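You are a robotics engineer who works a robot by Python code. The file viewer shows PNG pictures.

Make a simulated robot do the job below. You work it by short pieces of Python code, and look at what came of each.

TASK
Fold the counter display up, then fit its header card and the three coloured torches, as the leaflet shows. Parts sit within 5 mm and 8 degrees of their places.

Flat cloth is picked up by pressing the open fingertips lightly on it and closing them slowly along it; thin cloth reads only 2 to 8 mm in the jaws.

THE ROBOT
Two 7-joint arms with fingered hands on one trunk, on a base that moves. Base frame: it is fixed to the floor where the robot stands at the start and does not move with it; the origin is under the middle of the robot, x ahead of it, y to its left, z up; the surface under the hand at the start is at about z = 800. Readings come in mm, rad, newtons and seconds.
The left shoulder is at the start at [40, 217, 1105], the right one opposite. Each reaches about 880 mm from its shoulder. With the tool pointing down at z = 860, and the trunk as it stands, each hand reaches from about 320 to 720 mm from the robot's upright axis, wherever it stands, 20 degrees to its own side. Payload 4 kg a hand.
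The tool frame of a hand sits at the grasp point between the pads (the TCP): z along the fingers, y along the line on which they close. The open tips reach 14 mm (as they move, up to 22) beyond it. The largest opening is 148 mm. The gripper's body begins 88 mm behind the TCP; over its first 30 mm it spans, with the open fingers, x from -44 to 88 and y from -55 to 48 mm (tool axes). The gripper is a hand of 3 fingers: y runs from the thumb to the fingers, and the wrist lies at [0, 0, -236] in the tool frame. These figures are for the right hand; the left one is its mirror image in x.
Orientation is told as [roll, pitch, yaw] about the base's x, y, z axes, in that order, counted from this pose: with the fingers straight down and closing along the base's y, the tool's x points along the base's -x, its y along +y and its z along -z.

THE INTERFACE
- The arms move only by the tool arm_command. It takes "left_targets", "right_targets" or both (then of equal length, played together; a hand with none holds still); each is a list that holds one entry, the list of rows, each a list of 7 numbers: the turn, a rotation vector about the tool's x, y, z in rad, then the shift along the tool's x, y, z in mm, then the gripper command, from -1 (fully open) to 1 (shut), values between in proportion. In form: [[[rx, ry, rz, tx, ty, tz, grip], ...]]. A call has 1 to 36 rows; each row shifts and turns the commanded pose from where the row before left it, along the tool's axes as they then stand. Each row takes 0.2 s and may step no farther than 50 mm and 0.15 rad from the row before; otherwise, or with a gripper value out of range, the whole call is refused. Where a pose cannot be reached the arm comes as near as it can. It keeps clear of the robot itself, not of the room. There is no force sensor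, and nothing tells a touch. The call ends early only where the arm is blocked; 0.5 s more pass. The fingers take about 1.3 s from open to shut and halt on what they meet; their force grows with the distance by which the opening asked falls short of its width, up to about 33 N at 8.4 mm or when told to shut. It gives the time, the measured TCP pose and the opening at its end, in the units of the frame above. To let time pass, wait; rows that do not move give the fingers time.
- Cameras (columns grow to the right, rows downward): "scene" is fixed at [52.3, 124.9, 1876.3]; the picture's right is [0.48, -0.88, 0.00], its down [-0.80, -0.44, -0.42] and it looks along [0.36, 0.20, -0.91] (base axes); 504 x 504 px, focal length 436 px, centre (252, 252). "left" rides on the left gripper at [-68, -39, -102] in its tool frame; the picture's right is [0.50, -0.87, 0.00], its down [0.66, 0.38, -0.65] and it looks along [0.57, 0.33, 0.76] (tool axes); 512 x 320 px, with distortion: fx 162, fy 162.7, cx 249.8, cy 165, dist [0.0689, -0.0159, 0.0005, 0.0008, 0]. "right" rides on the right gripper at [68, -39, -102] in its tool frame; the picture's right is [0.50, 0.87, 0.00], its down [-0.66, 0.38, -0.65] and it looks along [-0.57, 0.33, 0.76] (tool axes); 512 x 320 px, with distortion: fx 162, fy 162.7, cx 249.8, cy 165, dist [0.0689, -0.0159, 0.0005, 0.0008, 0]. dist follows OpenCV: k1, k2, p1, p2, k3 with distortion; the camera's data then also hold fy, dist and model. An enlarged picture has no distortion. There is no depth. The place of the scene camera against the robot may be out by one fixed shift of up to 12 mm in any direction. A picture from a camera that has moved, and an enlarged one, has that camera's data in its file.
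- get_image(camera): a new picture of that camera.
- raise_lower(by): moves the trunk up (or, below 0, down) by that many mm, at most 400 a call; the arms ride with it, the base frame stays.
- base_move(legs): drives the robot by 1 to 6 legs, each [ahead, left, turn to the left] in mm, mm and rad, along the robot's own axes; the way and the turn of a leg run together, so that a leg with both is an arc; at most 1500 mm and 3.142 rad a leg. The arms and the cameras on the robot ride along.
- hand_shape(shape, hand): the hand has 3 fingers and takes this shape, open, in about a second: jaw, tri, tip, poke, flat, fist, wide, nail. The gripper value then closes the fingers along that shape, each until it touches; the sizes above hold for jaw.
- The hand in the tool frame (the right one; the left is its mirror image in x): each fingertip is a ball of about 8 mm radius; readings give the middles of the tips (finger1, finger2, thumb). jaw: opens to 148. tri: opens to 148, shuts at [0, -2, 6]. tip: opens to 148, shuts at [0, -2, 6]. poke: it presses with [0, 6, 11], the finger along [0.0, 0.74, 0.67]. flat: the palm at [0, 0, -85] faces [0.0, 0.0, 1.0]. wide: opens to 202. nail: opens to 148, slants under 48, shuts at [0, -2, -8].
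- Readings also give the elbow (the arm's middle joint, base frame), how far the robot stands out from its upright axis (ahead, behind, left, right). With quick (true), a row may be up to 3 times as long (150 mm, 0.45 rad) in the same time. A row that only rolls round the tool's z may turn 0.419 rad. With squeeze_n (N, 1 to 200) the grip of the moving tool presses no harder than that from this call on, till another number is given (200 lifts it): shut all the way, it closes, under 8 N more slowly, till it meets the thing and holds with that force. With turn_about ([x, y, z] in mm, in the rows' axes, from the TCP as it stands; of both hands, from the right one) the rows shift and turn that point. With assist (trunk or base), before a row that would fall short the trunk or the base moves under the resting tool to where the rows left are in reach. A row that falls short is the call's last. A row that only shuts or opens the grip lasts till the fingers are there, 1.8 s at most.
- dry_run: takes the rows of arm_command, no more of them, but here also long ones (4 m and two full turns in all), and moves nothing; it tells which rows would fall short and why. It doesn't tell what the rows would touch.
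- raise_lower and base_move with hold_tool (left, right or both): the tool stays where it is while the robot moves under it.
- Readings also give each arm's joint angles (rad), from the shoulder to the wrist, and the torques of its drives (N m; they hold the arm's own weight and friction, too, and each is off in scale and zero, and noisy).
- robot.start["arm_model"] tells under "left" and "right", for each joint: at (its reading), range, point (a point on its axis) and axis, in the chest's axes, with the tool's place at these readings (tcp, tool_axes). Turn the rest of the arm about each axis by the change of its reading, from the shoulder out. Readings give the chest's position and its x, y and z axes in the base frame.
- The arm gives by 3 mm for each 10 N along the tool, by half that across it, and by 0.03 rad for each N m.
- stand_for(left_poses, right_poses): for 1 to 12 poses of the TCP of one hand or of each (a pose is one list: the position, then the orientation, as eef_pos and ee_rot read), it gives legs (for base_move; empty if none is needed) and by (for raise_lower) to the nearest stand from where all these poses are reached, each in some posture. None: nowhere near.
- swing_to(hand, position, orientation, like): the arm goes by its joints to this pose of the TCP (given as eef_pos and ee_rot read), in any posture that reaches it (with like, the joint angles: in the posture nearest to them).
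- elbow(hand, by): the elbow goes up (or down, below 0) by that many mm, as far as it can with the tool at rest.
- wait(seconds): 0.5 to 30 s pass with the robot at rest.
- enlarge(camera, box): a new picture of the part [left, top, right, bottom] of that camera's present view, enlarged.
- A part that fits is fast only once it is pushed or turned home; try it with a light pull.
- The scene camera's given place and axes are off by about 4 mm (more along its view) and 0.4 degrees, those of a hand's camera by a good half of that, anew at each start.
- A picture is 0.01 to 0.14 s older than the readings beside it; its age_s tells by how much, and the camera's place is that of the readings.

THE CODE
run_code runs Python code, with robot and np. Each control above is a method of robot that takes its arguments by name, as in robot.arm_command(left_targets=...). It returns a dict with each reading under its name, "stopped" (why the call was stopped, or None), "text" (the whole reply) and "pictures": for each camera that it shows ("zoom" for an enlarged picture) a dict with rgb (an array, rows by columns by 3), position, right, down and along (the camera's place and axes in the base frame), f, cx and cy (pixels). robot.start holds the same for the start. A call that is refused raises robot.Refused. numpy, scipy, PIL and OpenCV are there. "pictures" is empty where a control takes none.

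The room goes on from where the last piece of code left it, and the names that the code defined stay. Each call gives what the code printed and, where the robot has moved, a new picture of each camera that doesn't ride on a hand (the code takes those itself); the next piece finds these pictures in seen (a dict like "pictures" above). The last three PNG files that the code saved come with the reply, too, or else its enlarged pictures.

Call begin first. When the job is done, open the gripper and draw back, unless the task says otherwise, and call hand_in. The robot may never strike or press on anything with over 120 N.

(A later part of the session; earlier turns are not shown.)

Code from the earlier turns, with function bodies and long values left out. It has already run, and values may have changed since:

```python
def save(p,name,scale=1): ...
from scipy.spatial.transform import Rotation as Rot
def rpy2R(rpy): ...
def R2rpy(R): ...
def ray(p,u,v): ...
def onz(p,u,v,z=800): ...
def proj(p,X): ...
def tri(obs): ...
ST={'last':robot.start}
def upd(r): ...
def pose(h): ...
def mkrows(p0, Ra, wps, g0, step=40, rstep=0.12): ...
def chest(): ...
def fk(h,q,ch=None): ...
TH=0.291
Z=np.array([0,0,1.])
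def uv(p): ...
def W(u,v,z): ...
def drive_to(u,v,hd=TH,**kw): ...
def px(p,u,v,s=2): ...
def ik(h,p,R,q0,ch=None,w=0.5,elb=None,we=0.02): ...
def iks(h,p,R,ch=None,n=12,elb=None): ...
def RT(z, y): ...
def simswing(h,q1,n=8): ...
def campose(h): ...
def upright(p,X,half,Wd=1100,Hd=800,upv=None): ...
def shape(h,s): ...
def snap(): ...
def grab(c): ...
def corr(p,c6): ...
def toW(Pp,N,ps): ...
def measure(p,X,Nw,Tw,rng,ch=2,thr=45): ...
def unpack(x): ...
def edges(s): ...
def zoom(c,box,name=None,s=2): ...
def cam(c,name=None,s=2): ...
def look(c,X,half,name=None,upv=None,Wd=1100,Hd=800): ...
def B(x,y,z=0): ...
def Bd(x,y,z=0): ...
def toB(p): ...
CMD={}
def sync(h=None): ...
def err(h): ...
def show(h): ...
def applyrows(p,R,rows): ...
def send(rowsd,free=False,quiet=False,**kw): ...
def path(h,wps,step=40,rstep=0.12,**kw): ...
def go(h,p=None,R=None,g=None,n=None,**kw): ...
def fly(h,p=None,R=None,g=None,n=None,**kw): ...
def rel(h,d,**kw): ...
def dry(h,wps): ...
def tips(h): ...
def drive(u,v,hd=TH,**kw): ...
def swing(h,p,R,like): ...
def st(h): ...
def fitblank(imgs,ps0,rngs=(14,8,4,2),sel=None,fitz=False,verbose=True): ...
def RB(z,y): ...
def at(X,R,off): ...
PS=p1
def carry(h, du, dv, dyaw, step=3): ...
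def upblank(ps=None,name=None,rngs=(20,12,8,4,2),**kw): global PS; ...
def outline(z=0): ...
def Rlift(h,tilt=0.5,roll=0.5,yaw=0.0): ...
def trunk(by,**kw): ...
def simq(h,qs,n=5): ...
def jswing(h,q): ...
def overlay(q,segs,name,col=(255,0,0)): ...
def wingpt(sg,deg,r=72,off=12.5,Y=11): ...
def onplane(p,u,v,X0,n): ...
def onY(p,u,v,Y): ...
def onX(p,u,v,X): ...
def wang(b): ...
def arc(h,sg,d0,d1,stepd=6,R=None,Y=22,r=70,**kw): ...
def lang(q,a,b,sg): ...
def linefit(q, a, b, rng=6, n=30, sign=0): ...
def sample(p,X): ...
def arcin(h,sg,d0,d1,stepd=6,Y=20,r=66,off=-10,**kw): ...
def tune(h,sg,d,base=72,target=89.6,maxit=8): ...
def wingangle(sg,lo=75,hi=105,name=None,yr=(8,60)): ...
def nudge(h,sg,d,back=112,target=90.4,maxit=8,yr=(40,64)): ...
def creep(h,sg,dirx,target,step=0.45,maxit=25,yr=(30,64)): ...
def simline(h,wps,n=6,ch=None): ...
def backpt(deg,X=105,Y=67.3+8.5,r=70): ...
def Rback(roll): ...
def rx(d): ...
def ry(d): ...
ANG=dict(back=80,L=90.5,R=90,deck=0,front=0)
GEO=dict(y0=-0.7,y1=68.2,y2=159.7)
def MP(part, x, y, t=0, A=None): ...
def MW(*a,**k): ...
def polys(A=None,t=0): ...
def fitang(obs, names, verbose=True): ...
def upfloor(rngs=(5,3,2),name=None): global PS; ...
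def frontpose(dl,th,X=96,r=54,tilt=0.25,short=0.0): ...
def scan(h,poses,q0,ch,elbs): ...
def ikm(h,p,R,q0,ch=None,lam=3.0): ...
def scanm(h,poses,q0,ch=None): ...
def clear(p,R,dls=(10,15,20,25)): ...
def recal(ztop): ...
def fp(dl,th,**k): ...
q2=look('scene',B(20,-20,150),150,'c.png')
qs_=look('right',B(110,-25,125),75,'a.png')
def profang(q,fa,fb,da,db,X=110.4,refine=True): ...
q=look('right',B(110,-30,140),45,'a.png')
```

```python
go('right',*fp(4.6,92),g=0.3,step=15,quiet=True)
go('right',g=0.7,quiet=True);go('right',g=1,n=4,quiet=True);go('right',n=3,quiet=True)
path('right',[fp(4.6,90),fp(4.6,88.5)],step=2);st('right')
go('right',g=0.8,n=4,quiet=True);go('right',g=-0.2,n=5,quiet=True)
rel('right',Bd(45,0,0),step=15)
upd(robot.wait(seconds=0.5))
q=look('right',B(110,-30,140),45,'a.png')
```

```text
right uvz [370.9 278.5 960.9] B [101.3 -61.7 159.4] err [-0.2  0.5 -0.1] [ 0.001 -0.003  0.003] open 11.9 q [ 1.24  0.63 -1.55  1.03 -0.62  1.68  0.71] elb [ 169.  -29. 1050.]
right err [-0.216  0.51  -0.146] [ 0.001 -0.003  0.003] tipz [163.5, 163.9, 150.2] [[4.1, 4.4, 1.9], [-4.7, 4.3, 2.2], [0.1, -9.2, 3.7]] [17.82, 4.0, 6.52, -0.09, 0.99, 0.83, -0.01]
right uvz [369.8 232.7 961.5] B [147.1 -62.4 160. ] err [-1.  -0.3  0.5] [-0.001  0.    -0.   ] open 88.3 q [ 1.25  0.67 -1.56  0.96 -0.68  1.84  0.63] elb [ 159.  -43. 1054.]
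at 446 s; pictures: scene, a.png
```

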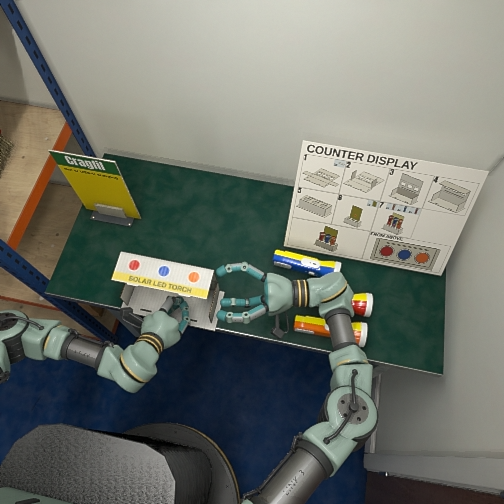

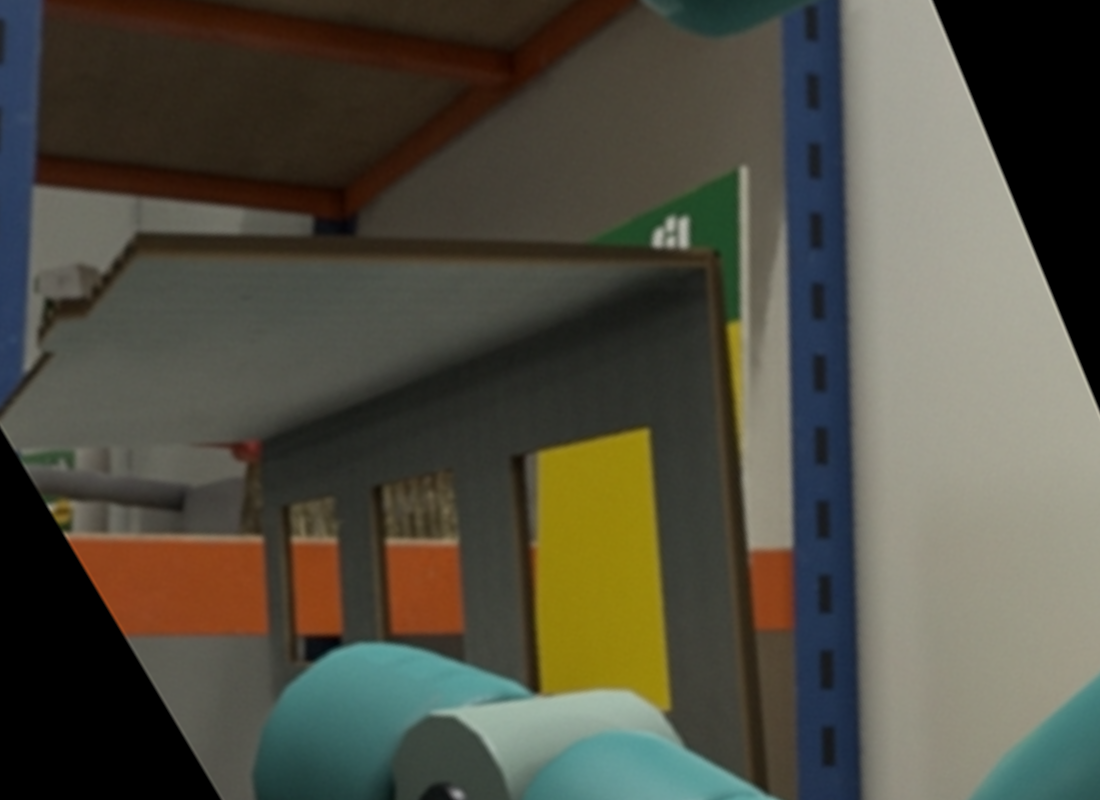

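```python
profang(q,(160,235),(570,246),(727,330),(768,780),refine=True)
ANG.update(deck=4.6,front=88.5)
RmL=RT((0.15,-0.75,-1),(-0.2,-1,0.6))
Rd=RT((0.1,0.15,-1),(1,0,0));FD=np.array([0,32,6])
def deckpt(d,r=81,off=8.5+2.8): return MW('deck',0,GEO['y1']+r,-off,dict(deck=d))+Z*1.5
for bu in (-164,-110):
    ch=(W(bu+4,376,1145),Rot.from_euler('z',TH).as_matrix());print(bu)
    scanm('right',[(at(deckpt(d),Rd,FD),Rd) for d in (0,45,90)],[1.4,0.3,-1.7,1.2,-1.5,1.9,-2.3],ch)
    scanm('right',[(at(deckpt(d),Rd,FD),Rd) for d in (0,45,90)],[1.4,0.3,-1.0,1.2,1.9,-2.2,1.9],ch)
    R2_=RT((0.1,0.15,-1),(-1,0,0))
    scanm('right',[(at(deckpt(d),R2_,[0,-60,6]),R2_) for d in (0,45,90)],[1.4,0.3,-1.7,1.2,-1.5,1.9,0.3],ch)
```

```text
[[110.4 -73.6 154.8]
 [110.4 -27.6 158.2]] [[110.4  -6.8 149.5]
 [110.4  -2.5  96.9]] deck 4.45 front 89.5
-164
   [ 1.83  0.19 -1.9   1.34 -1.67  1.42 -2.46] m 0.54 e 0.0 [ 231.  116. 1231.]
   [ 1.82  0.27 -1.86  1.64 -1.8   1.39 -2.2 ] m 0.67 e 0.0 [ 228.   89. 1226.]
   [ 1.71  0.28 -1.87  1.76 -1.94  1.34 -2.03] m 0.68 e 0.0 [ 233.   83. 1189.]
   [ 1.54  0.21 -1.39  1.34  2.09 -1.9   1.74] m 0.61 e 0.0 [ 240.  110. 1141.]
   [ 1.51  0.28 -1.41  1.64  2.06 -1.88  1.95] m 0.69 e 0.0 [ 235.   83. 1130.]
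   [ 1.4   0.31 -1.45  1.76  1.93 -1.83  2.02] m 0.71 e 0.0 [ 229.   74. 1090.]
   [ 1.67  0.26 -1.61  1.48 -2.02  1.67  0.73] m 0.66 e 0.0 [ 236.   93. 1182.]
   [ 1.64  0.31 -1.6   1.76 -2.09  1.67  0.95] m 0.71 e 0.0 [ 232.   73. 1170.]
   [ 1.56  0.32 -1.67  1.87 -2.18  1.58  1.11] m 0.64 e 0.0 [ 232.   69. 1139.]
-110
   [ 1.71  0.28 -1.66  1.6  -1.98  1.62 -2.3 ] m 0.69 e 0.0 [ 286.   83. 1195.]
   [ 1.69  0.33 -1.65  1.86 -2.05  1.61 -2.08] m 0.65 e 0.0 [ 284.   69. 1185.]
   [ 1.59  0.33 -1.7   1.97 -2.17  1.56 -1.93] m 0.54 e 0.0 [ 286.   68. 1150.]
   [ 1.45  0.26 -1.26  1.61  2.11 -2.07  2.01] m 0.66 e 0.0 [ 290.   92. 1112.]
   [ 1.42  0.3  -1.3   1.86  2.1  -2.07  2.22] m 0.65 e 0.0 [ 285.   77. 1100.]
   [ 1.29  0.31 -1.34  1.97  1.96 -2.04  2.28] m 0.54 e 0.0 [ 275.   72. 1055.]
   [ 1.66  0.31 -1.58  1.73 -2.07  1.7   0.91] m 0.71 e 0.0 [ 286.   75. 1179.]
   [ 1.63  0.33 -1.57  1.97 -2.14  1.71  1.12] m 0.55 e 0.0 [ 285.   66. 1166.]
   [ 1.61  0.32 -1.74  2.07 -2.19  1.53  1.33] m 0.44 e 0.0 [ 286.   70. 1156.]
at 446 s; pictures: none, as the robot has not moved
```

```python
rel('left',[0,0,10],step=2,quiet=True)
path('left',[(CMD['left'][0]+Bd(0,-40,12),None),(CMD['left'][0]+Bd(-10,-120,40),None)],free=True,step=20)
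RmL=RT((0.15,-0.3,-1),(-1,0,0));TO1=np.array([0,-82,6])
simline('left',[(B(-190,-190,120),RmL),(at(B(-135,-35,90),RmL,TO1),RmL),(at(B(-120.5,-35,9),RmL,TO1),RmL)])
path('left',[(B(-130,-190,110),RT((0.4,-0.25,-1),(-1,0,0))),(B(-200,-170,120),RmL,-1)],free=True,step=30)
fly('left',at(B(-140,-35,50),RmL,TO1),RmL,step=25)
fly('left',at(B(-123,-35,18),RmL,TO1),RmL,step=10)
print([np.round(toB(t),1) for t in tips('left')])
upfloor()
cam('left','l.png')
q=look('left',B(-118,-40,5),35,'a.png')
```

```text
left uvz [252.7 369.2 858.7] B [  11.4 -180.6   57.2] err [ 0.4 -1.4 -1.8] [ 0.004 -0.001 -0.   ] open 0.0 q [ 0.71  0.2  -1.4   2.36  0.98 -2.73 -0.53] elb [118. 635. 875.]
[ 0.95  0.88 -0.76  2.26  2.15 -2.12 -1.2 ] res 0.0 elb [  93.  860. 1024.]
[ 0.95  0.62 -0.81  1.98  1.97 -2.16 -1.28] res 0.0 elb [141. 787. 987.]
[ 0.74  0.53 -0.76  1.91  1.72 -2.08 -1.45] res 0.0 elb [112. 761. 926.]
  NOTE ['left hand out of reach, approached as far as the arm can: row 4 (row 4: joint 4 at its end (1 is at the shoulder); short by 25.0 mm and 0.087 rad)']
left uvz [250.6 440.3 885.5] B [ -59.7 -183.2   84. ] err [0. 0. 0.] [0. 0. 0.] open 0.0 q [ 0.84  0.42 -1.13  2.52  1.59 -2.7  -0.47] elb [143. 715. 932.]
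Traceback (most recent call last):
  File "code95", line 6, in <module>
    path('left',[(B(-130,-190,110),RT((0.4,-0.25,-1),(-1,0,0))),(B(-200,-170,120),RmL,-1)],free=True,step=30)
    ~~~~^^^^^^^^^^^^^^^^^^^^^^^^^^^^^^^^^^^^^^^^^^^^^^^^^^^^^^^^^^^^^^^^^^^^^^^^^^^^^^^^^^^^^^^^^^^^^^^^^^^^^
  File "code26", line 59, in path
    rows,g=mkrows(*CMD[h],wps,GR[h],step,rstep); return send({h:rows},**kw)
                                                        ~~~~^^^^^^^^^^^^^^^
  File "code26", line 50, in send
    raise RuntimeError('stopped: '+str(r['stopped'])+str(ex))
RuntimeError: stopped: None['left hand out of reach, approached as far as the arm can: row 4 (row 4: joint 4 at its end (1 is at the shoulder); short by 25.0 mm and 0.087 rad)']
at 451 s; pictures: scene
```

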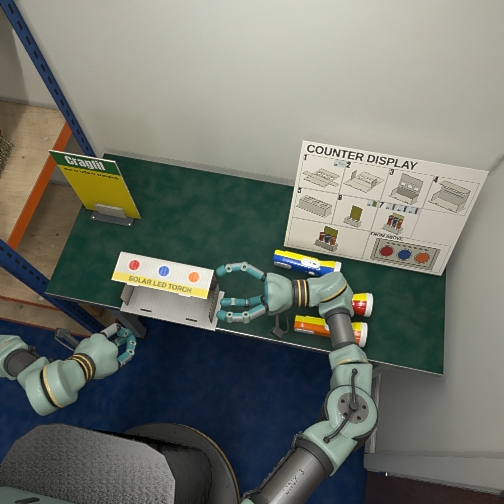

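```python
print(dry('left',[(B(-110,-165,84),RmL),(B(-200,-150,100),RmL)]))
path('left',[(B(-110,-165,84),RmL),(B(-200,-150,100),RmL)],free=True,step=30)
go('left',g=-1,n=5,quiet=True)
fly('left',at(B(-140,-35,50),RmL,TO1),RmL,step=25)
fly('left',at(B(-123,-35,18),RmL,TO1),RmL,step=10)
print([np.round(toB(t),1) for t in tips('left')])
upfloor()
cam('left','l.png')
q=look('left',B(-118,-40,5),35,'a.png')
```

```text
every row is in reach
left uvz [283.2 580.  903.3] B [-199.6 -151.5  101.8] err [-1.5 -0.4  1.8] [-0.008 -0.001  0.003] open 148.0 q [ 0.85  0.78 -0.63  2.13  2.14 -2.25 -1.27] elb [ 97. 838. 988.]
left uvz [315.3 519.8 843.8] B [-139.6 -119.    42.3] err [-2.   1.8 -2.2] [-0.004  0.004  0.001] open 148.0 q [ 0.77  0.56 -0.67  1.98  1.9  -2.26 -1.32] elb [115. 772. 935.]
left uvz [316.3 500.9 813.2] B [-120.7 -117.8   11.7] err [-0.8 -0.1 -0.8] [-0.006  0.004  0.003] open 148.0 q [ 0.7   0.48 -0.65  1.94  1.78 -2.25 -1.38] elb [109. 749. 911.]
[array([-185.1, -158.2,  -20.3]), array([ -49.9, -156.5,   21.2]), array([-123.3,  -35.4,   16.3])]
blank [433.6 379.2 801.5] yaw-TH -0.0063 n 33 med 0.04
floor vs before [0.1 0.3 0. ] 0.0009
at 457 s; pictures: scene, l.png, a.png
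```

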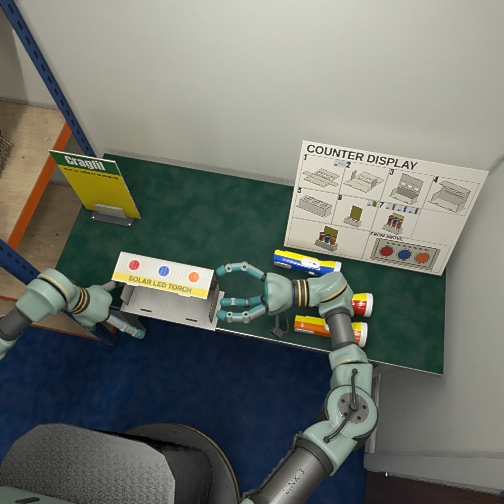

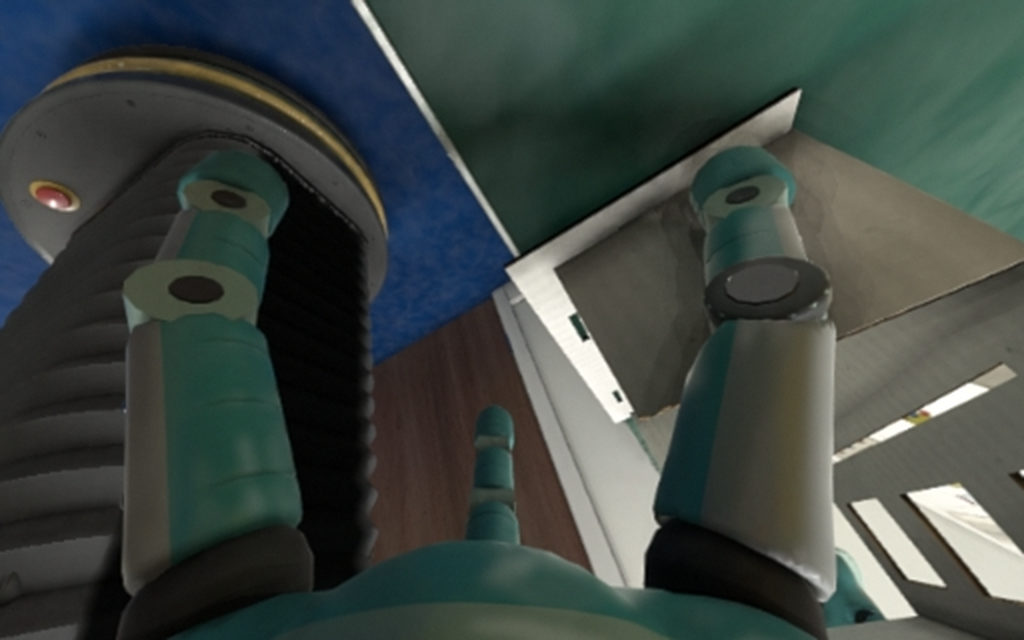

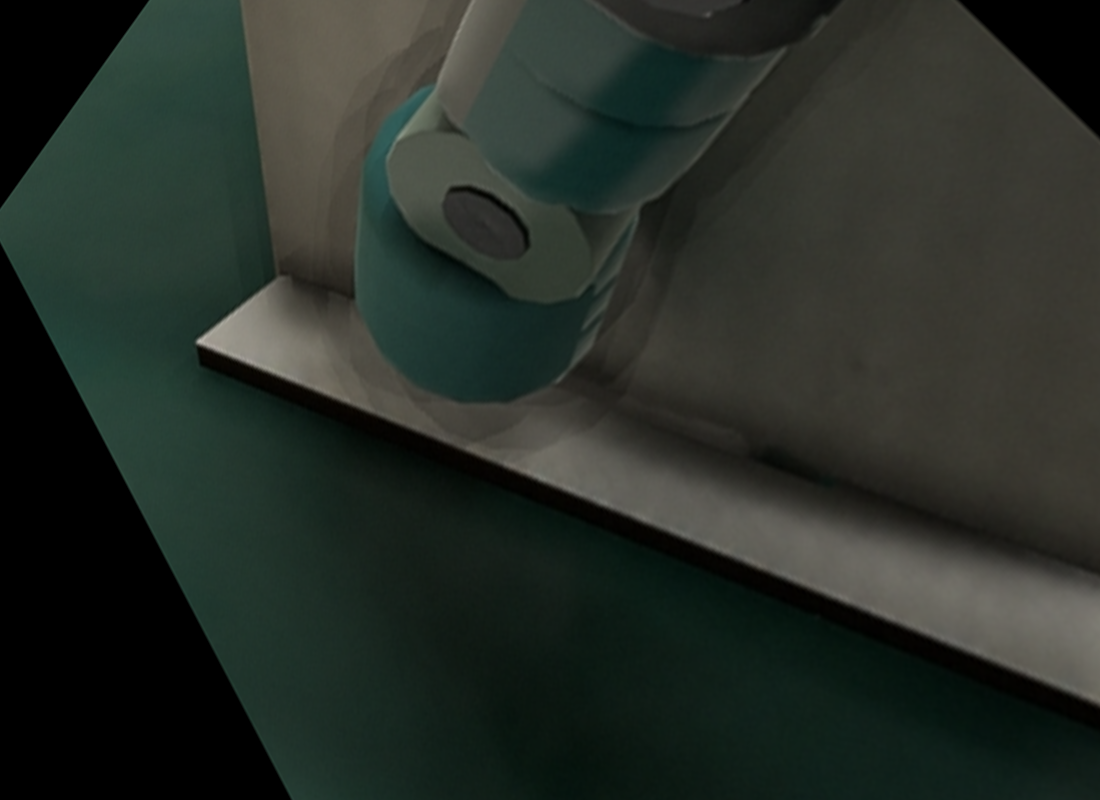

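```python
rel('left',Bd(2.4,0,-3),step=2,quiet=True);st('left')
for dz in (-3,-2,-2,-2):
    rel('left',[0,0,dz],quiet=True,step=2);st('left')
print(toB(tips('left')[2]))
path('right',[(B(190,-50,240),None),(B(170,-20,300),RT((0.1,0.5,-1),(-1,0,0)),-0.5)],free=True)
path('right',[(B(120,-10,300),RT((0.1,0.25,-1),(0,-1,0)))],free=True)
path('right',[(B(60,-10,290),Rd,-0.55)],free=True)
print(ST['last']['right_fingertips'])
cam('right','r.png')
```

```text
left err [-1.197 -0.343  0.209] [-0.003 -0.003  0.001] tipz [-22.8, 18.7, 14.4] [[-71.4, 40.8, 6.0], [70.1, 40.7, 5.9], [-0.2, -82.4, 6.6]] [13.47, 2.67, 3.37, 3.86, -0.16, 0.19, -0.04]
left err [-1.331 -0.094  0.409] [-0.002 -0.003  0.002] tipz [-25.5, 15.9, 11.6] [[-71.4, 40.8, 6.0], [70.1, 40.7, 5.9], [-0.2, -82.4, 6.6]] [13.3, 3.63, 3.89, 4.14, -0.13, 0.22, -0.09]
left err [ 0.718  0.128 -0.291] [-0.002 -0.001  0.002] tipz [-28.1, 13.3, 8.7] [[-71.4, 40.8, 6.0], [70.1, 40.7, 5.9], [-0.2, -82.4, 6.6]] [13.01, 2.74, 3.01, 4.04, -0.17, 0.25, -0.06]
left err [ 0.987 -0.37   0.609] [-0.001 -0.006  0.002] tipz [-29.4, 11.9, 10.0] [[-71.4, 40.8, 6.0], [70.1, 40.7, 5.9], [0.0, -82.5, 4.6]] [13.1, 2.93, 2.59, 3.65, 0.01, 0.12, -0.03]
left err [ 0.393 -0.61   0.709] [-0.004 -0.007  0.001] tipz [-31.5, 10.1, 7.8] [[-71.4, 40.8, 6.0], [70.1, 40.7, 5.9], [0.3, -82.8, 5.2]] [11.72, 3.01, 2.61, 3.37, -0.08, 0.05, 0.05]
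[-120.309  -34.528    7.822]
right uvz [ 411.3  210.1 1100.4] B [169.2 -21.3 298.9] err [-1.2  0.8 -1.1] [0.001 0.002 0.   ] open 110.4 q [ 1.95  0.68 -1.68  1.36 -1.51  1.66  0.2 ] elb [ 157.  -45. 1256.]
right uvz [ 423.1  260.3 1101.3] B [119.   -9.8 299.8] err [ 0.2  1.  -0.2] [-0.004 -0.002  0.   ] open 110.4 q [ 2.02  0.46 -1.77  1.29 -1.64  1.74 -1.32] elb [ 182.   24. 1290.]
right uvz [ 424.4  319.2 1091.3] B [ 60.   -8.8 289.8] err [ 1.2 -0.  -0.2] [ 0.001 -0.    -0.004] open 114.3 q [ 2.03  0.29 -1.82  1.22 -1.65  1.73 -2.77] elb [ 201.   87. 1300.]
[[56.2, 33.3, 5.7], [-55.7, 32.6, 6.2], [0.9, -64.5, 6.1]]
at 473 s; pictures: scene, r.png
```

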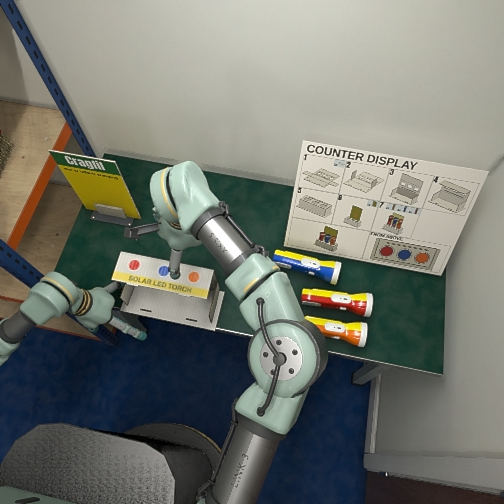

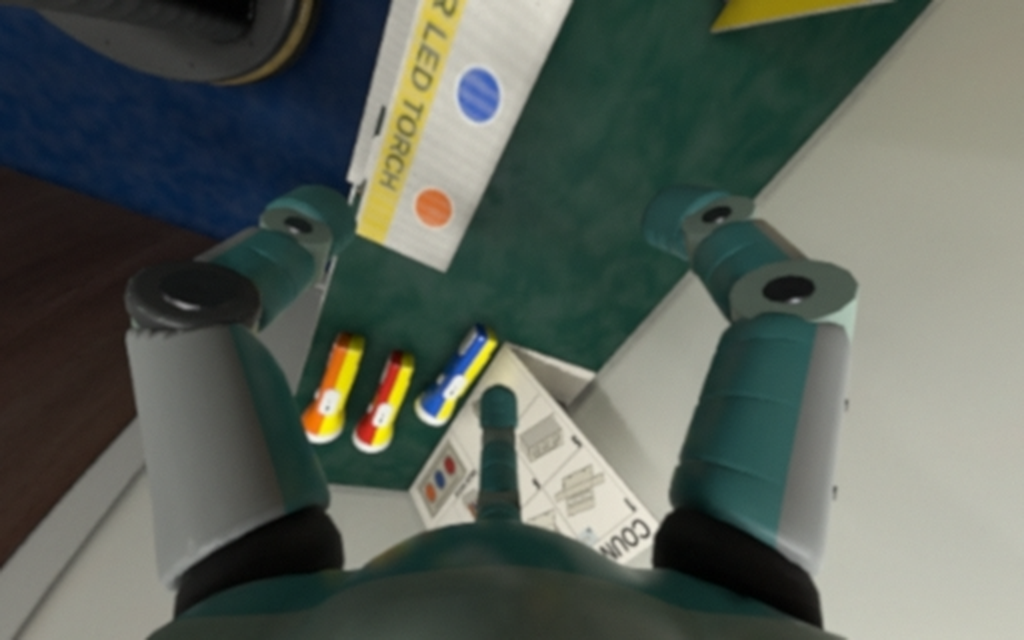

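```python
rel('left',[0,0,-2.5],quiet=True,step=1.5);st('left')
Rd=RB((0,0,-1),(0,1,0));FD=np.array([0,37,6])
fly('right',at(deckpt(-4)+Z*70,Rd,FD),Rd,g=-0.8,step=25)
fly('right',at(deckpt(-3),Rd,FD),Rd,step=12)
print([np.round(toB(t),1) for t in tips('right')])
cam('right','r.png');cam('left','l.png')
q=look('left',B(-60,-30,150),90,'a.png')
```

```text
left err [0.392 0.434 2.909] [ 0.002 -0.019 -0.001] tipz [-31.9, 9.0, 7.6] [[-71.4, 40.8, 6.0], [70.1, 40.7, 5.9], [0.0, -82.4, 6.0]] [9.89, 3.24, 1.37, 2.15, 0.03, -0.02, 0.11]
right uvz [ 409.8  378.4 1025.6] B [  0.9 -23.8 224.1] err [-0.9 -0.9 -1.1] [-0.005  0.    -0.003] open 131.0 q [ 1.94  0.05 -1.9   1.08 -1.66  1.8  -2.76] elb [ 220.  171. 1269.]
right uvz [408.5 380.2 956.5] B [ -0.8 -25.2 155. ] err [-0.8  0.8 -0.4] [0.003 0.002 0.004] open 131.1 q [ 1.83  0.08 -1.91  1.15 -1.7   1.67 -2.65] elb [ 231.  161. 1232.]
[array([-66.3,  12.9, 149. ]), array([ 63.7,  13.5, 148.8]), array([ -0.3, -99.1, 149.4])]
at 476 s; pictures: scene, r.png, l.png, a.png
```

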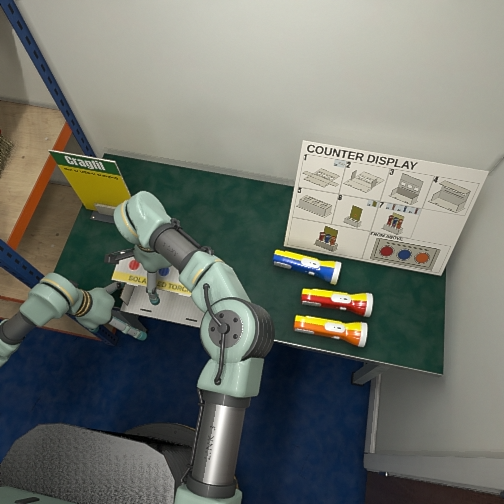

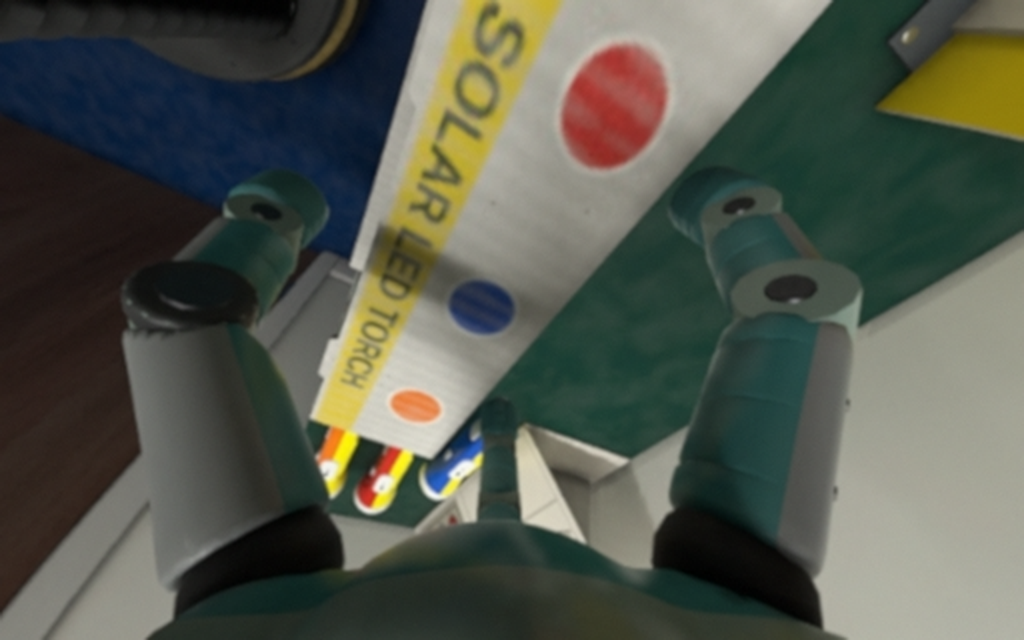

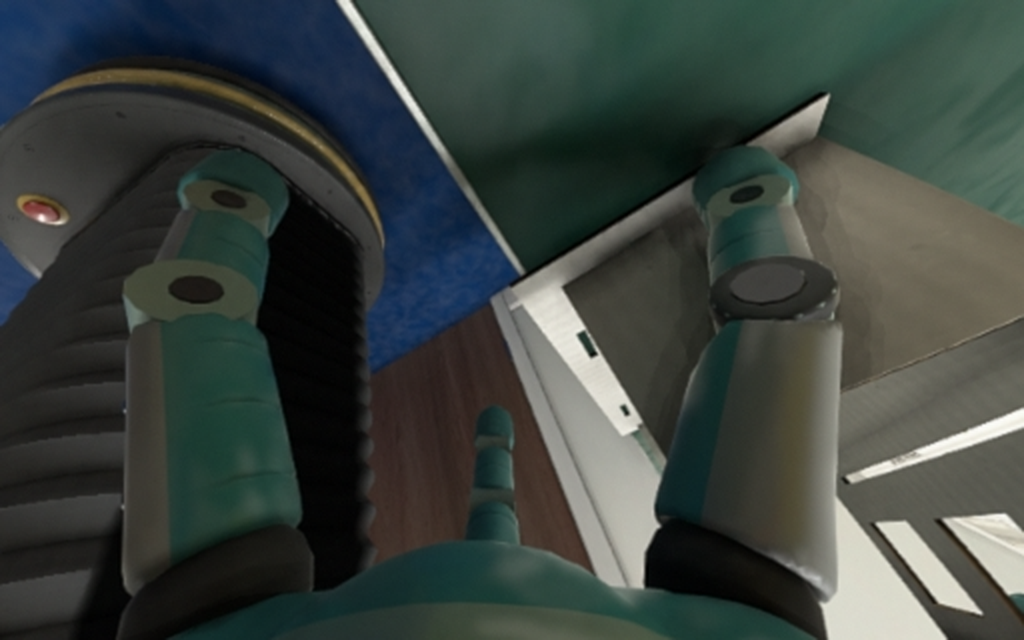

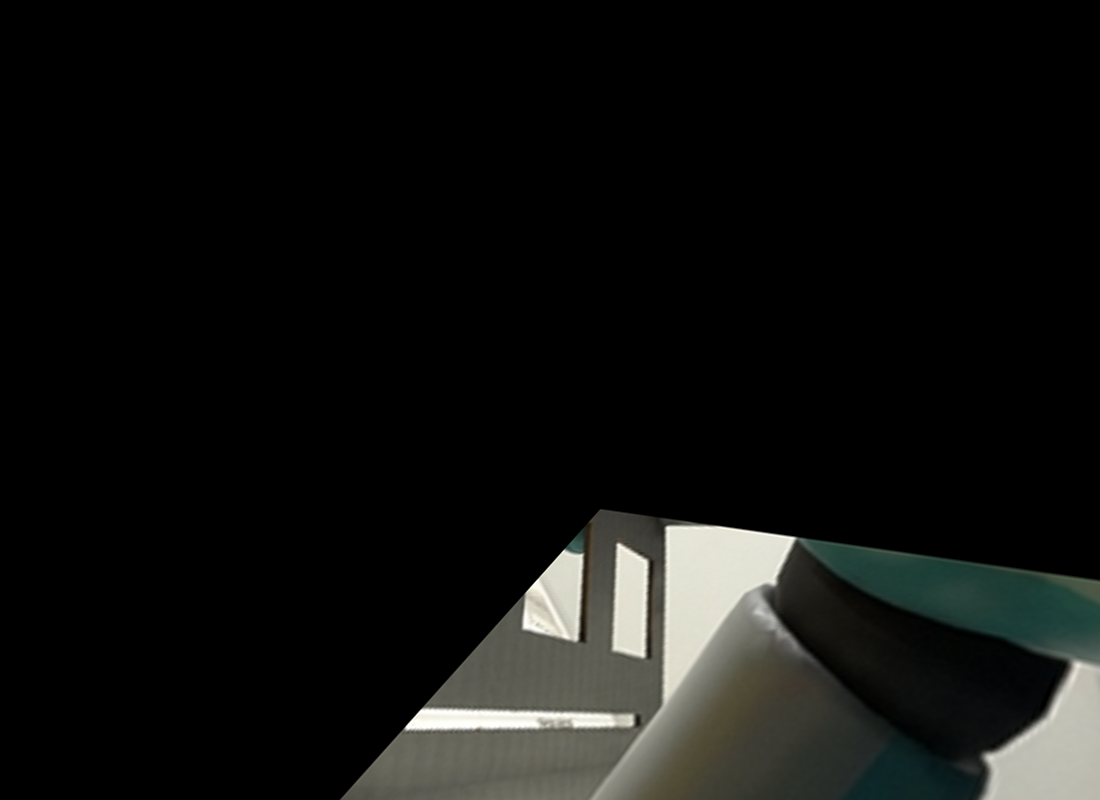

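```python
path('right',[(at(deckpt(d),Rd,FD),Rd) for d in np.arange(0,51,2.5)],step=8);st('right');st('left')
upfloor(name='a.png')
cam('right','r.png');cam('left','l.png')
```

```text
right uvz [345.9 380.1 942.6] B [ -0.4 -87.7 141.1] err [6.3 0.3 6.7] [ 0.016 -0.024 -0.021] open 134.8 q [ 1.84  0.18 -1.87  1.53 -1.78  1.57 -2.3 ] elb [ 228.  123. 1236.]
right err [6.344 0.306 6.739] [ 0.016 -0.024 -0.021] tipz [138.6, 134.5, 134.2] [[64.9, 41.7, 4.5], [-65.2, 38.4, 6.5], [0.1, -75.7, 5.1]] [10.35, -3.17, 5.11, 3.69, 3.16, 1.36, -0.59]
left err [-1.331 -1.138 -0.191] [-0.006 -0.04  -0.012] tipz [-36.3, 5.5, 6.2] [[-71.4, 40.8, 6.0], [70.1, 40.7, 5.9], [0.1, -83.2, 6.2]] [13.37, 3.74, 4.01, 2.49, -0.83, 0.16, 0.5]
blank [424.8 374.9 801.5] yaw-TH -0.0715 n 24 med 0.05
floor vs before [ 4.4 -8.8  0. ] -0.0652
at 481 s; pictures: scene, a.png, r.png, l.png
```

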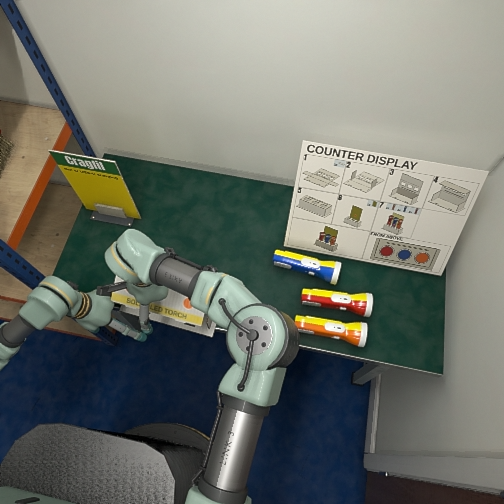

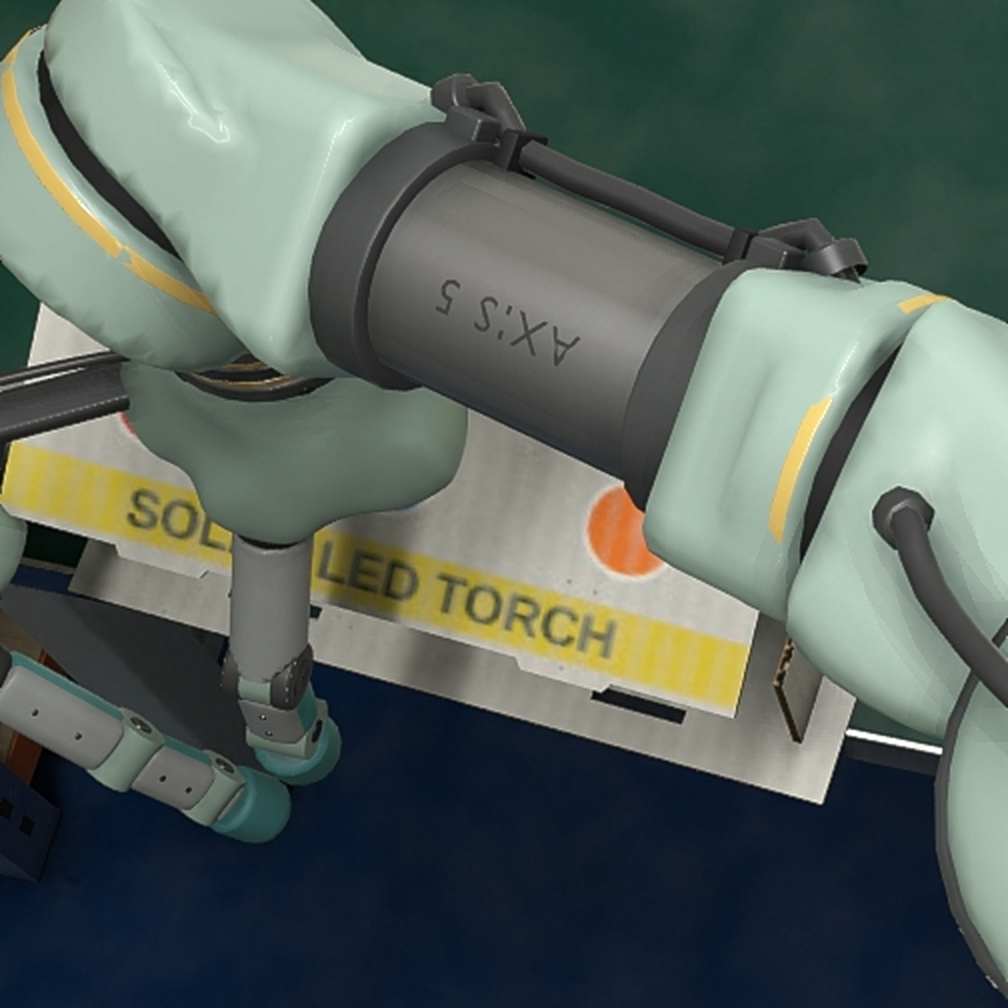

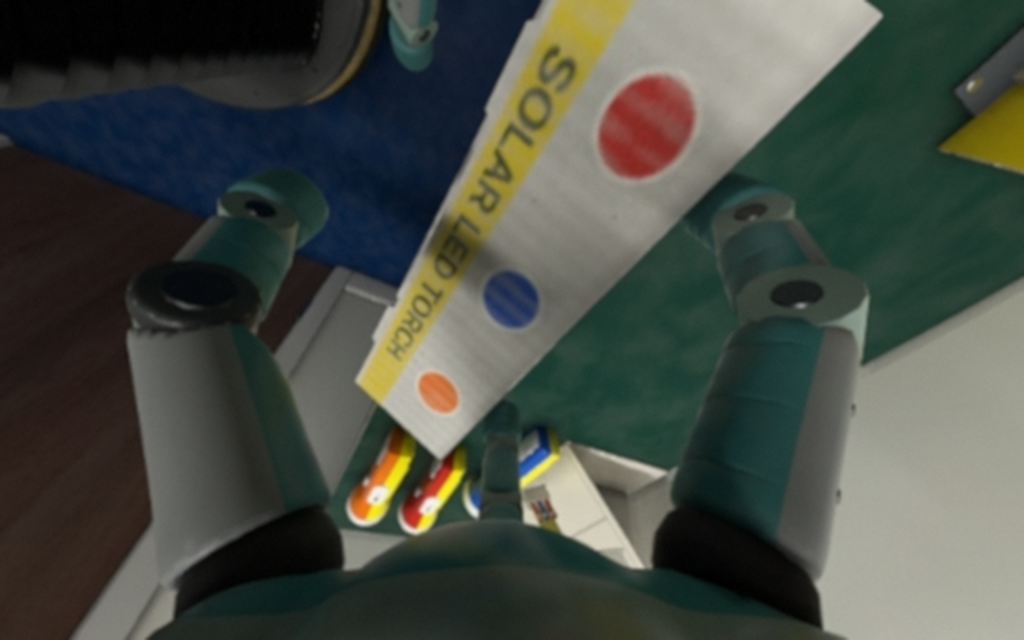

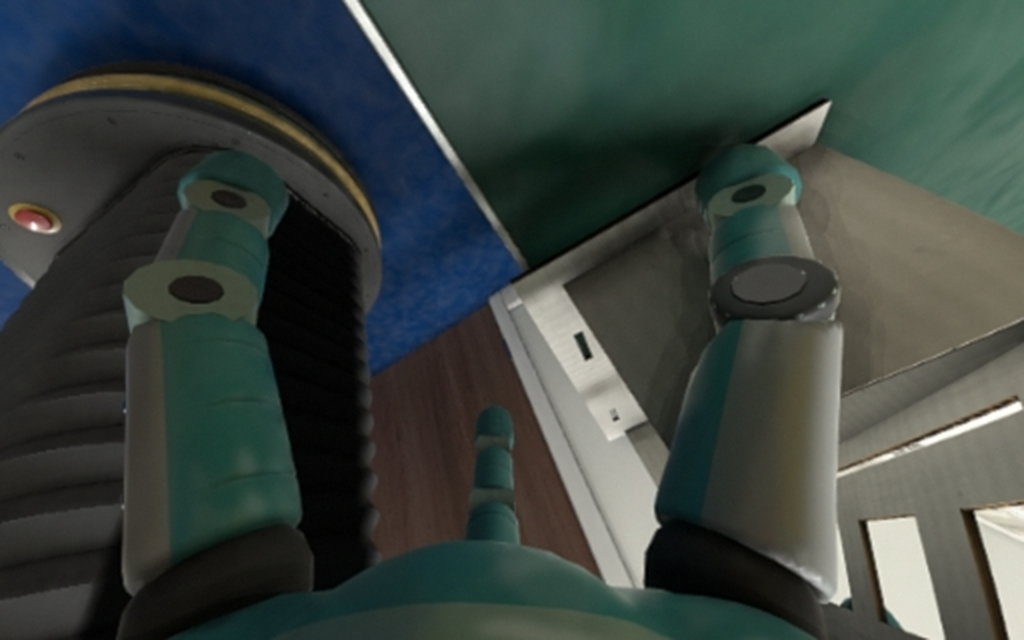

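```python
q=look('scene',B(-110,-95,90),60,'a.png')
q2=look('scene',B(0,-60,90),170,'b.png');overlay(q2,polys(dict(deck=38,front=89.5),t=-2.8),'b.png')
q3=look('right',B(-100,-100,90),60,'c.png')
print([np.round(toB(t),1) for t in tips('right')],[np.round(toB(t),1) for t in tips('left')])
```

```text
[array([-66.3, -40.2, 138.6]), array([ 63.8, -37.7, 134.5]), array([   3.6, -154.5,  134.2])] [array([-176.7, -159.9,  -36.3]), array([ -41.7, -153.2,    5.5]), array([-120.9,  -35.1,    6.2])]
at 481 s; pictures: a.png, b.png, c.png
```

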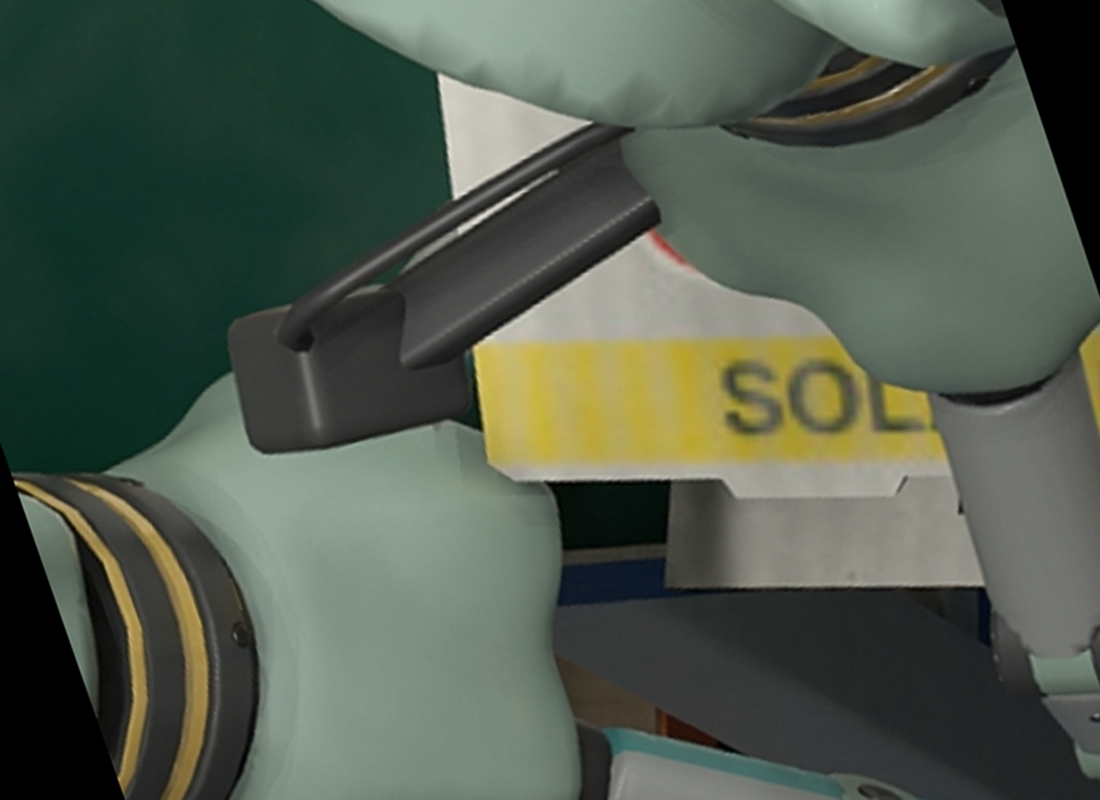

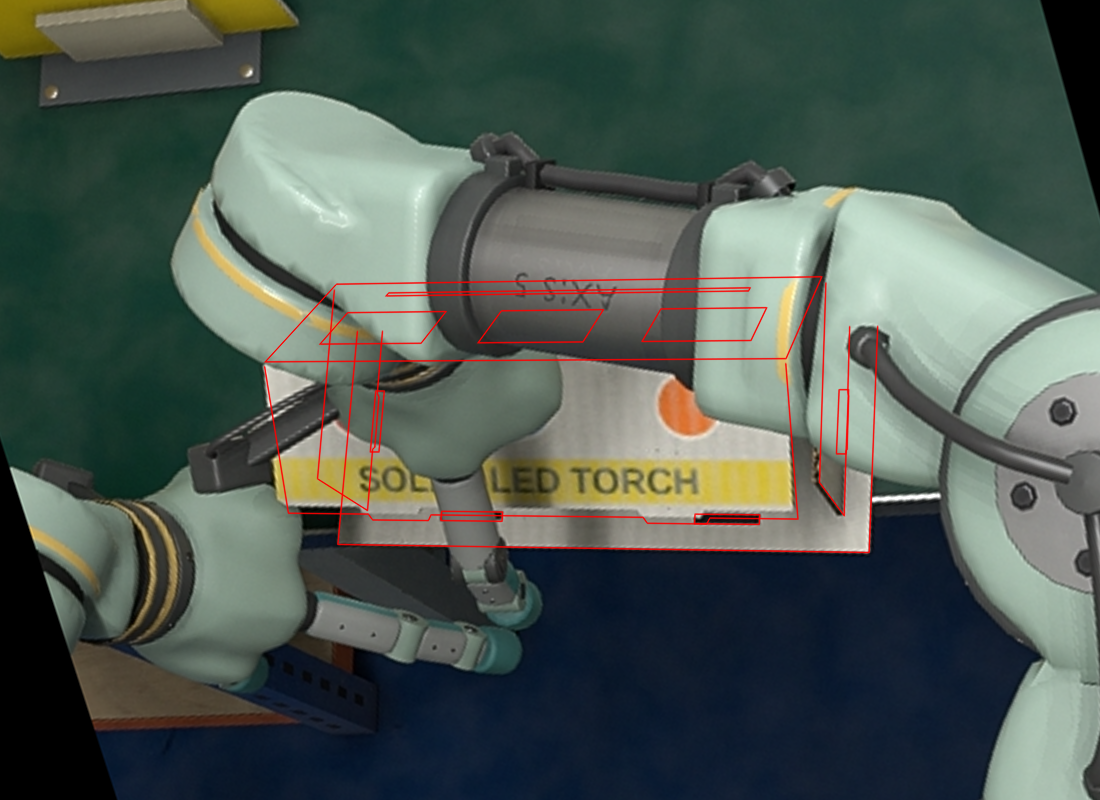

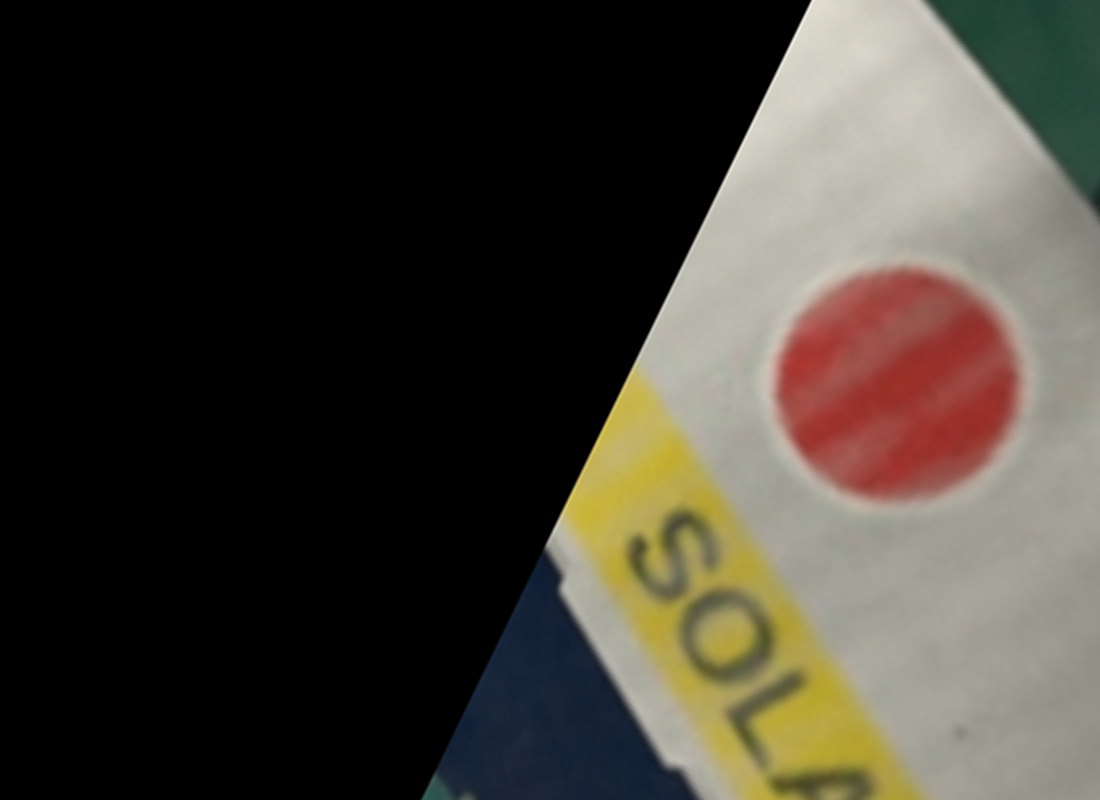

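```python
PSnew=PS.copy(); PS=np.array([*W(433.6,379.2,801.5),TH-0.0063])
path('right',[(at(deckpt(d),Rd,FD),Rd) for d in np.arange(47.5,-0.1,-2.5)],step=8);st('right');st('left')
rel('right',[0,0,80],step=20)
fly('right',B(170,-40,290),Rd)
PS=PSnew;upfloor()
q2=look('scene',B(0,-50,90),170,'b.png');overlay(q2,polys(dict(deck=15,front=89.5),t=-2.8),'b.png')
cam('left','l.png')
```

```text
right uvz [404.4 380.2 956.7] B [ -0.8 -29.2 155.2] err [-0.6  0.8 -0.8] [ 0.001  0.001 -0.001] open 133.2 q [ 1.84  0.08 -1.91  1.18 -1.7   1.66 -2.63] elb [ 230.  160. 1235.]
right err [-0.637  0.788 -0.846] [ 0.001  0.001 -0.001] tipz [148.8, 148.7, 150.2] [[65.1, 37.0, 6.4], [-64.8, 37.4, 6.4], [0.1, -75.7, 5.1]] [18.19, 0.96, 6.07, -2.31, 0.08, 0.07, -0.07]
left err [ 0.202 -1.597  2.109] [ 0.001 -0.021 -0.006] tipz [-32.8, 8.1, 6.9] [[-71.4, 40.8, 6.0], [70.1, 40.7, 5.9], [-0.6, -81.8, 5.8]] [10.13, 4.86, 1.38, 1.69, -0.25, -0.34, 0.2]
right uvz [ 404.3  379.  1038.8] B [  0.4 -29.3 237.3] err [-0.7 -0.4  1.2] [0.001 0.001 0.001] open 133.2 q [ 1.97  0.06 -1.9   1.09 -1.64  1.81 -2.76] elb [ 217.  171. 1282.]
right uvz [ 391.3  210.9 1093.9] B [168.6 -41.3 292.4] err [-1.3  1.4  2.4] [0.001 0.001 0.001] open 133.2 q [ 2.13  0.44 -1.98  1.32 -1.65  1.89 -2.96] elb [ 171.   33. 1319.]
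blank [423.  374.6 801.5] yaw-TH -0.0835 n 34 med 0.07
floor vs before [ 0.4 -1.8  0. ] -0.012
at 489 s; pictures: scene, b.png, l.png
```

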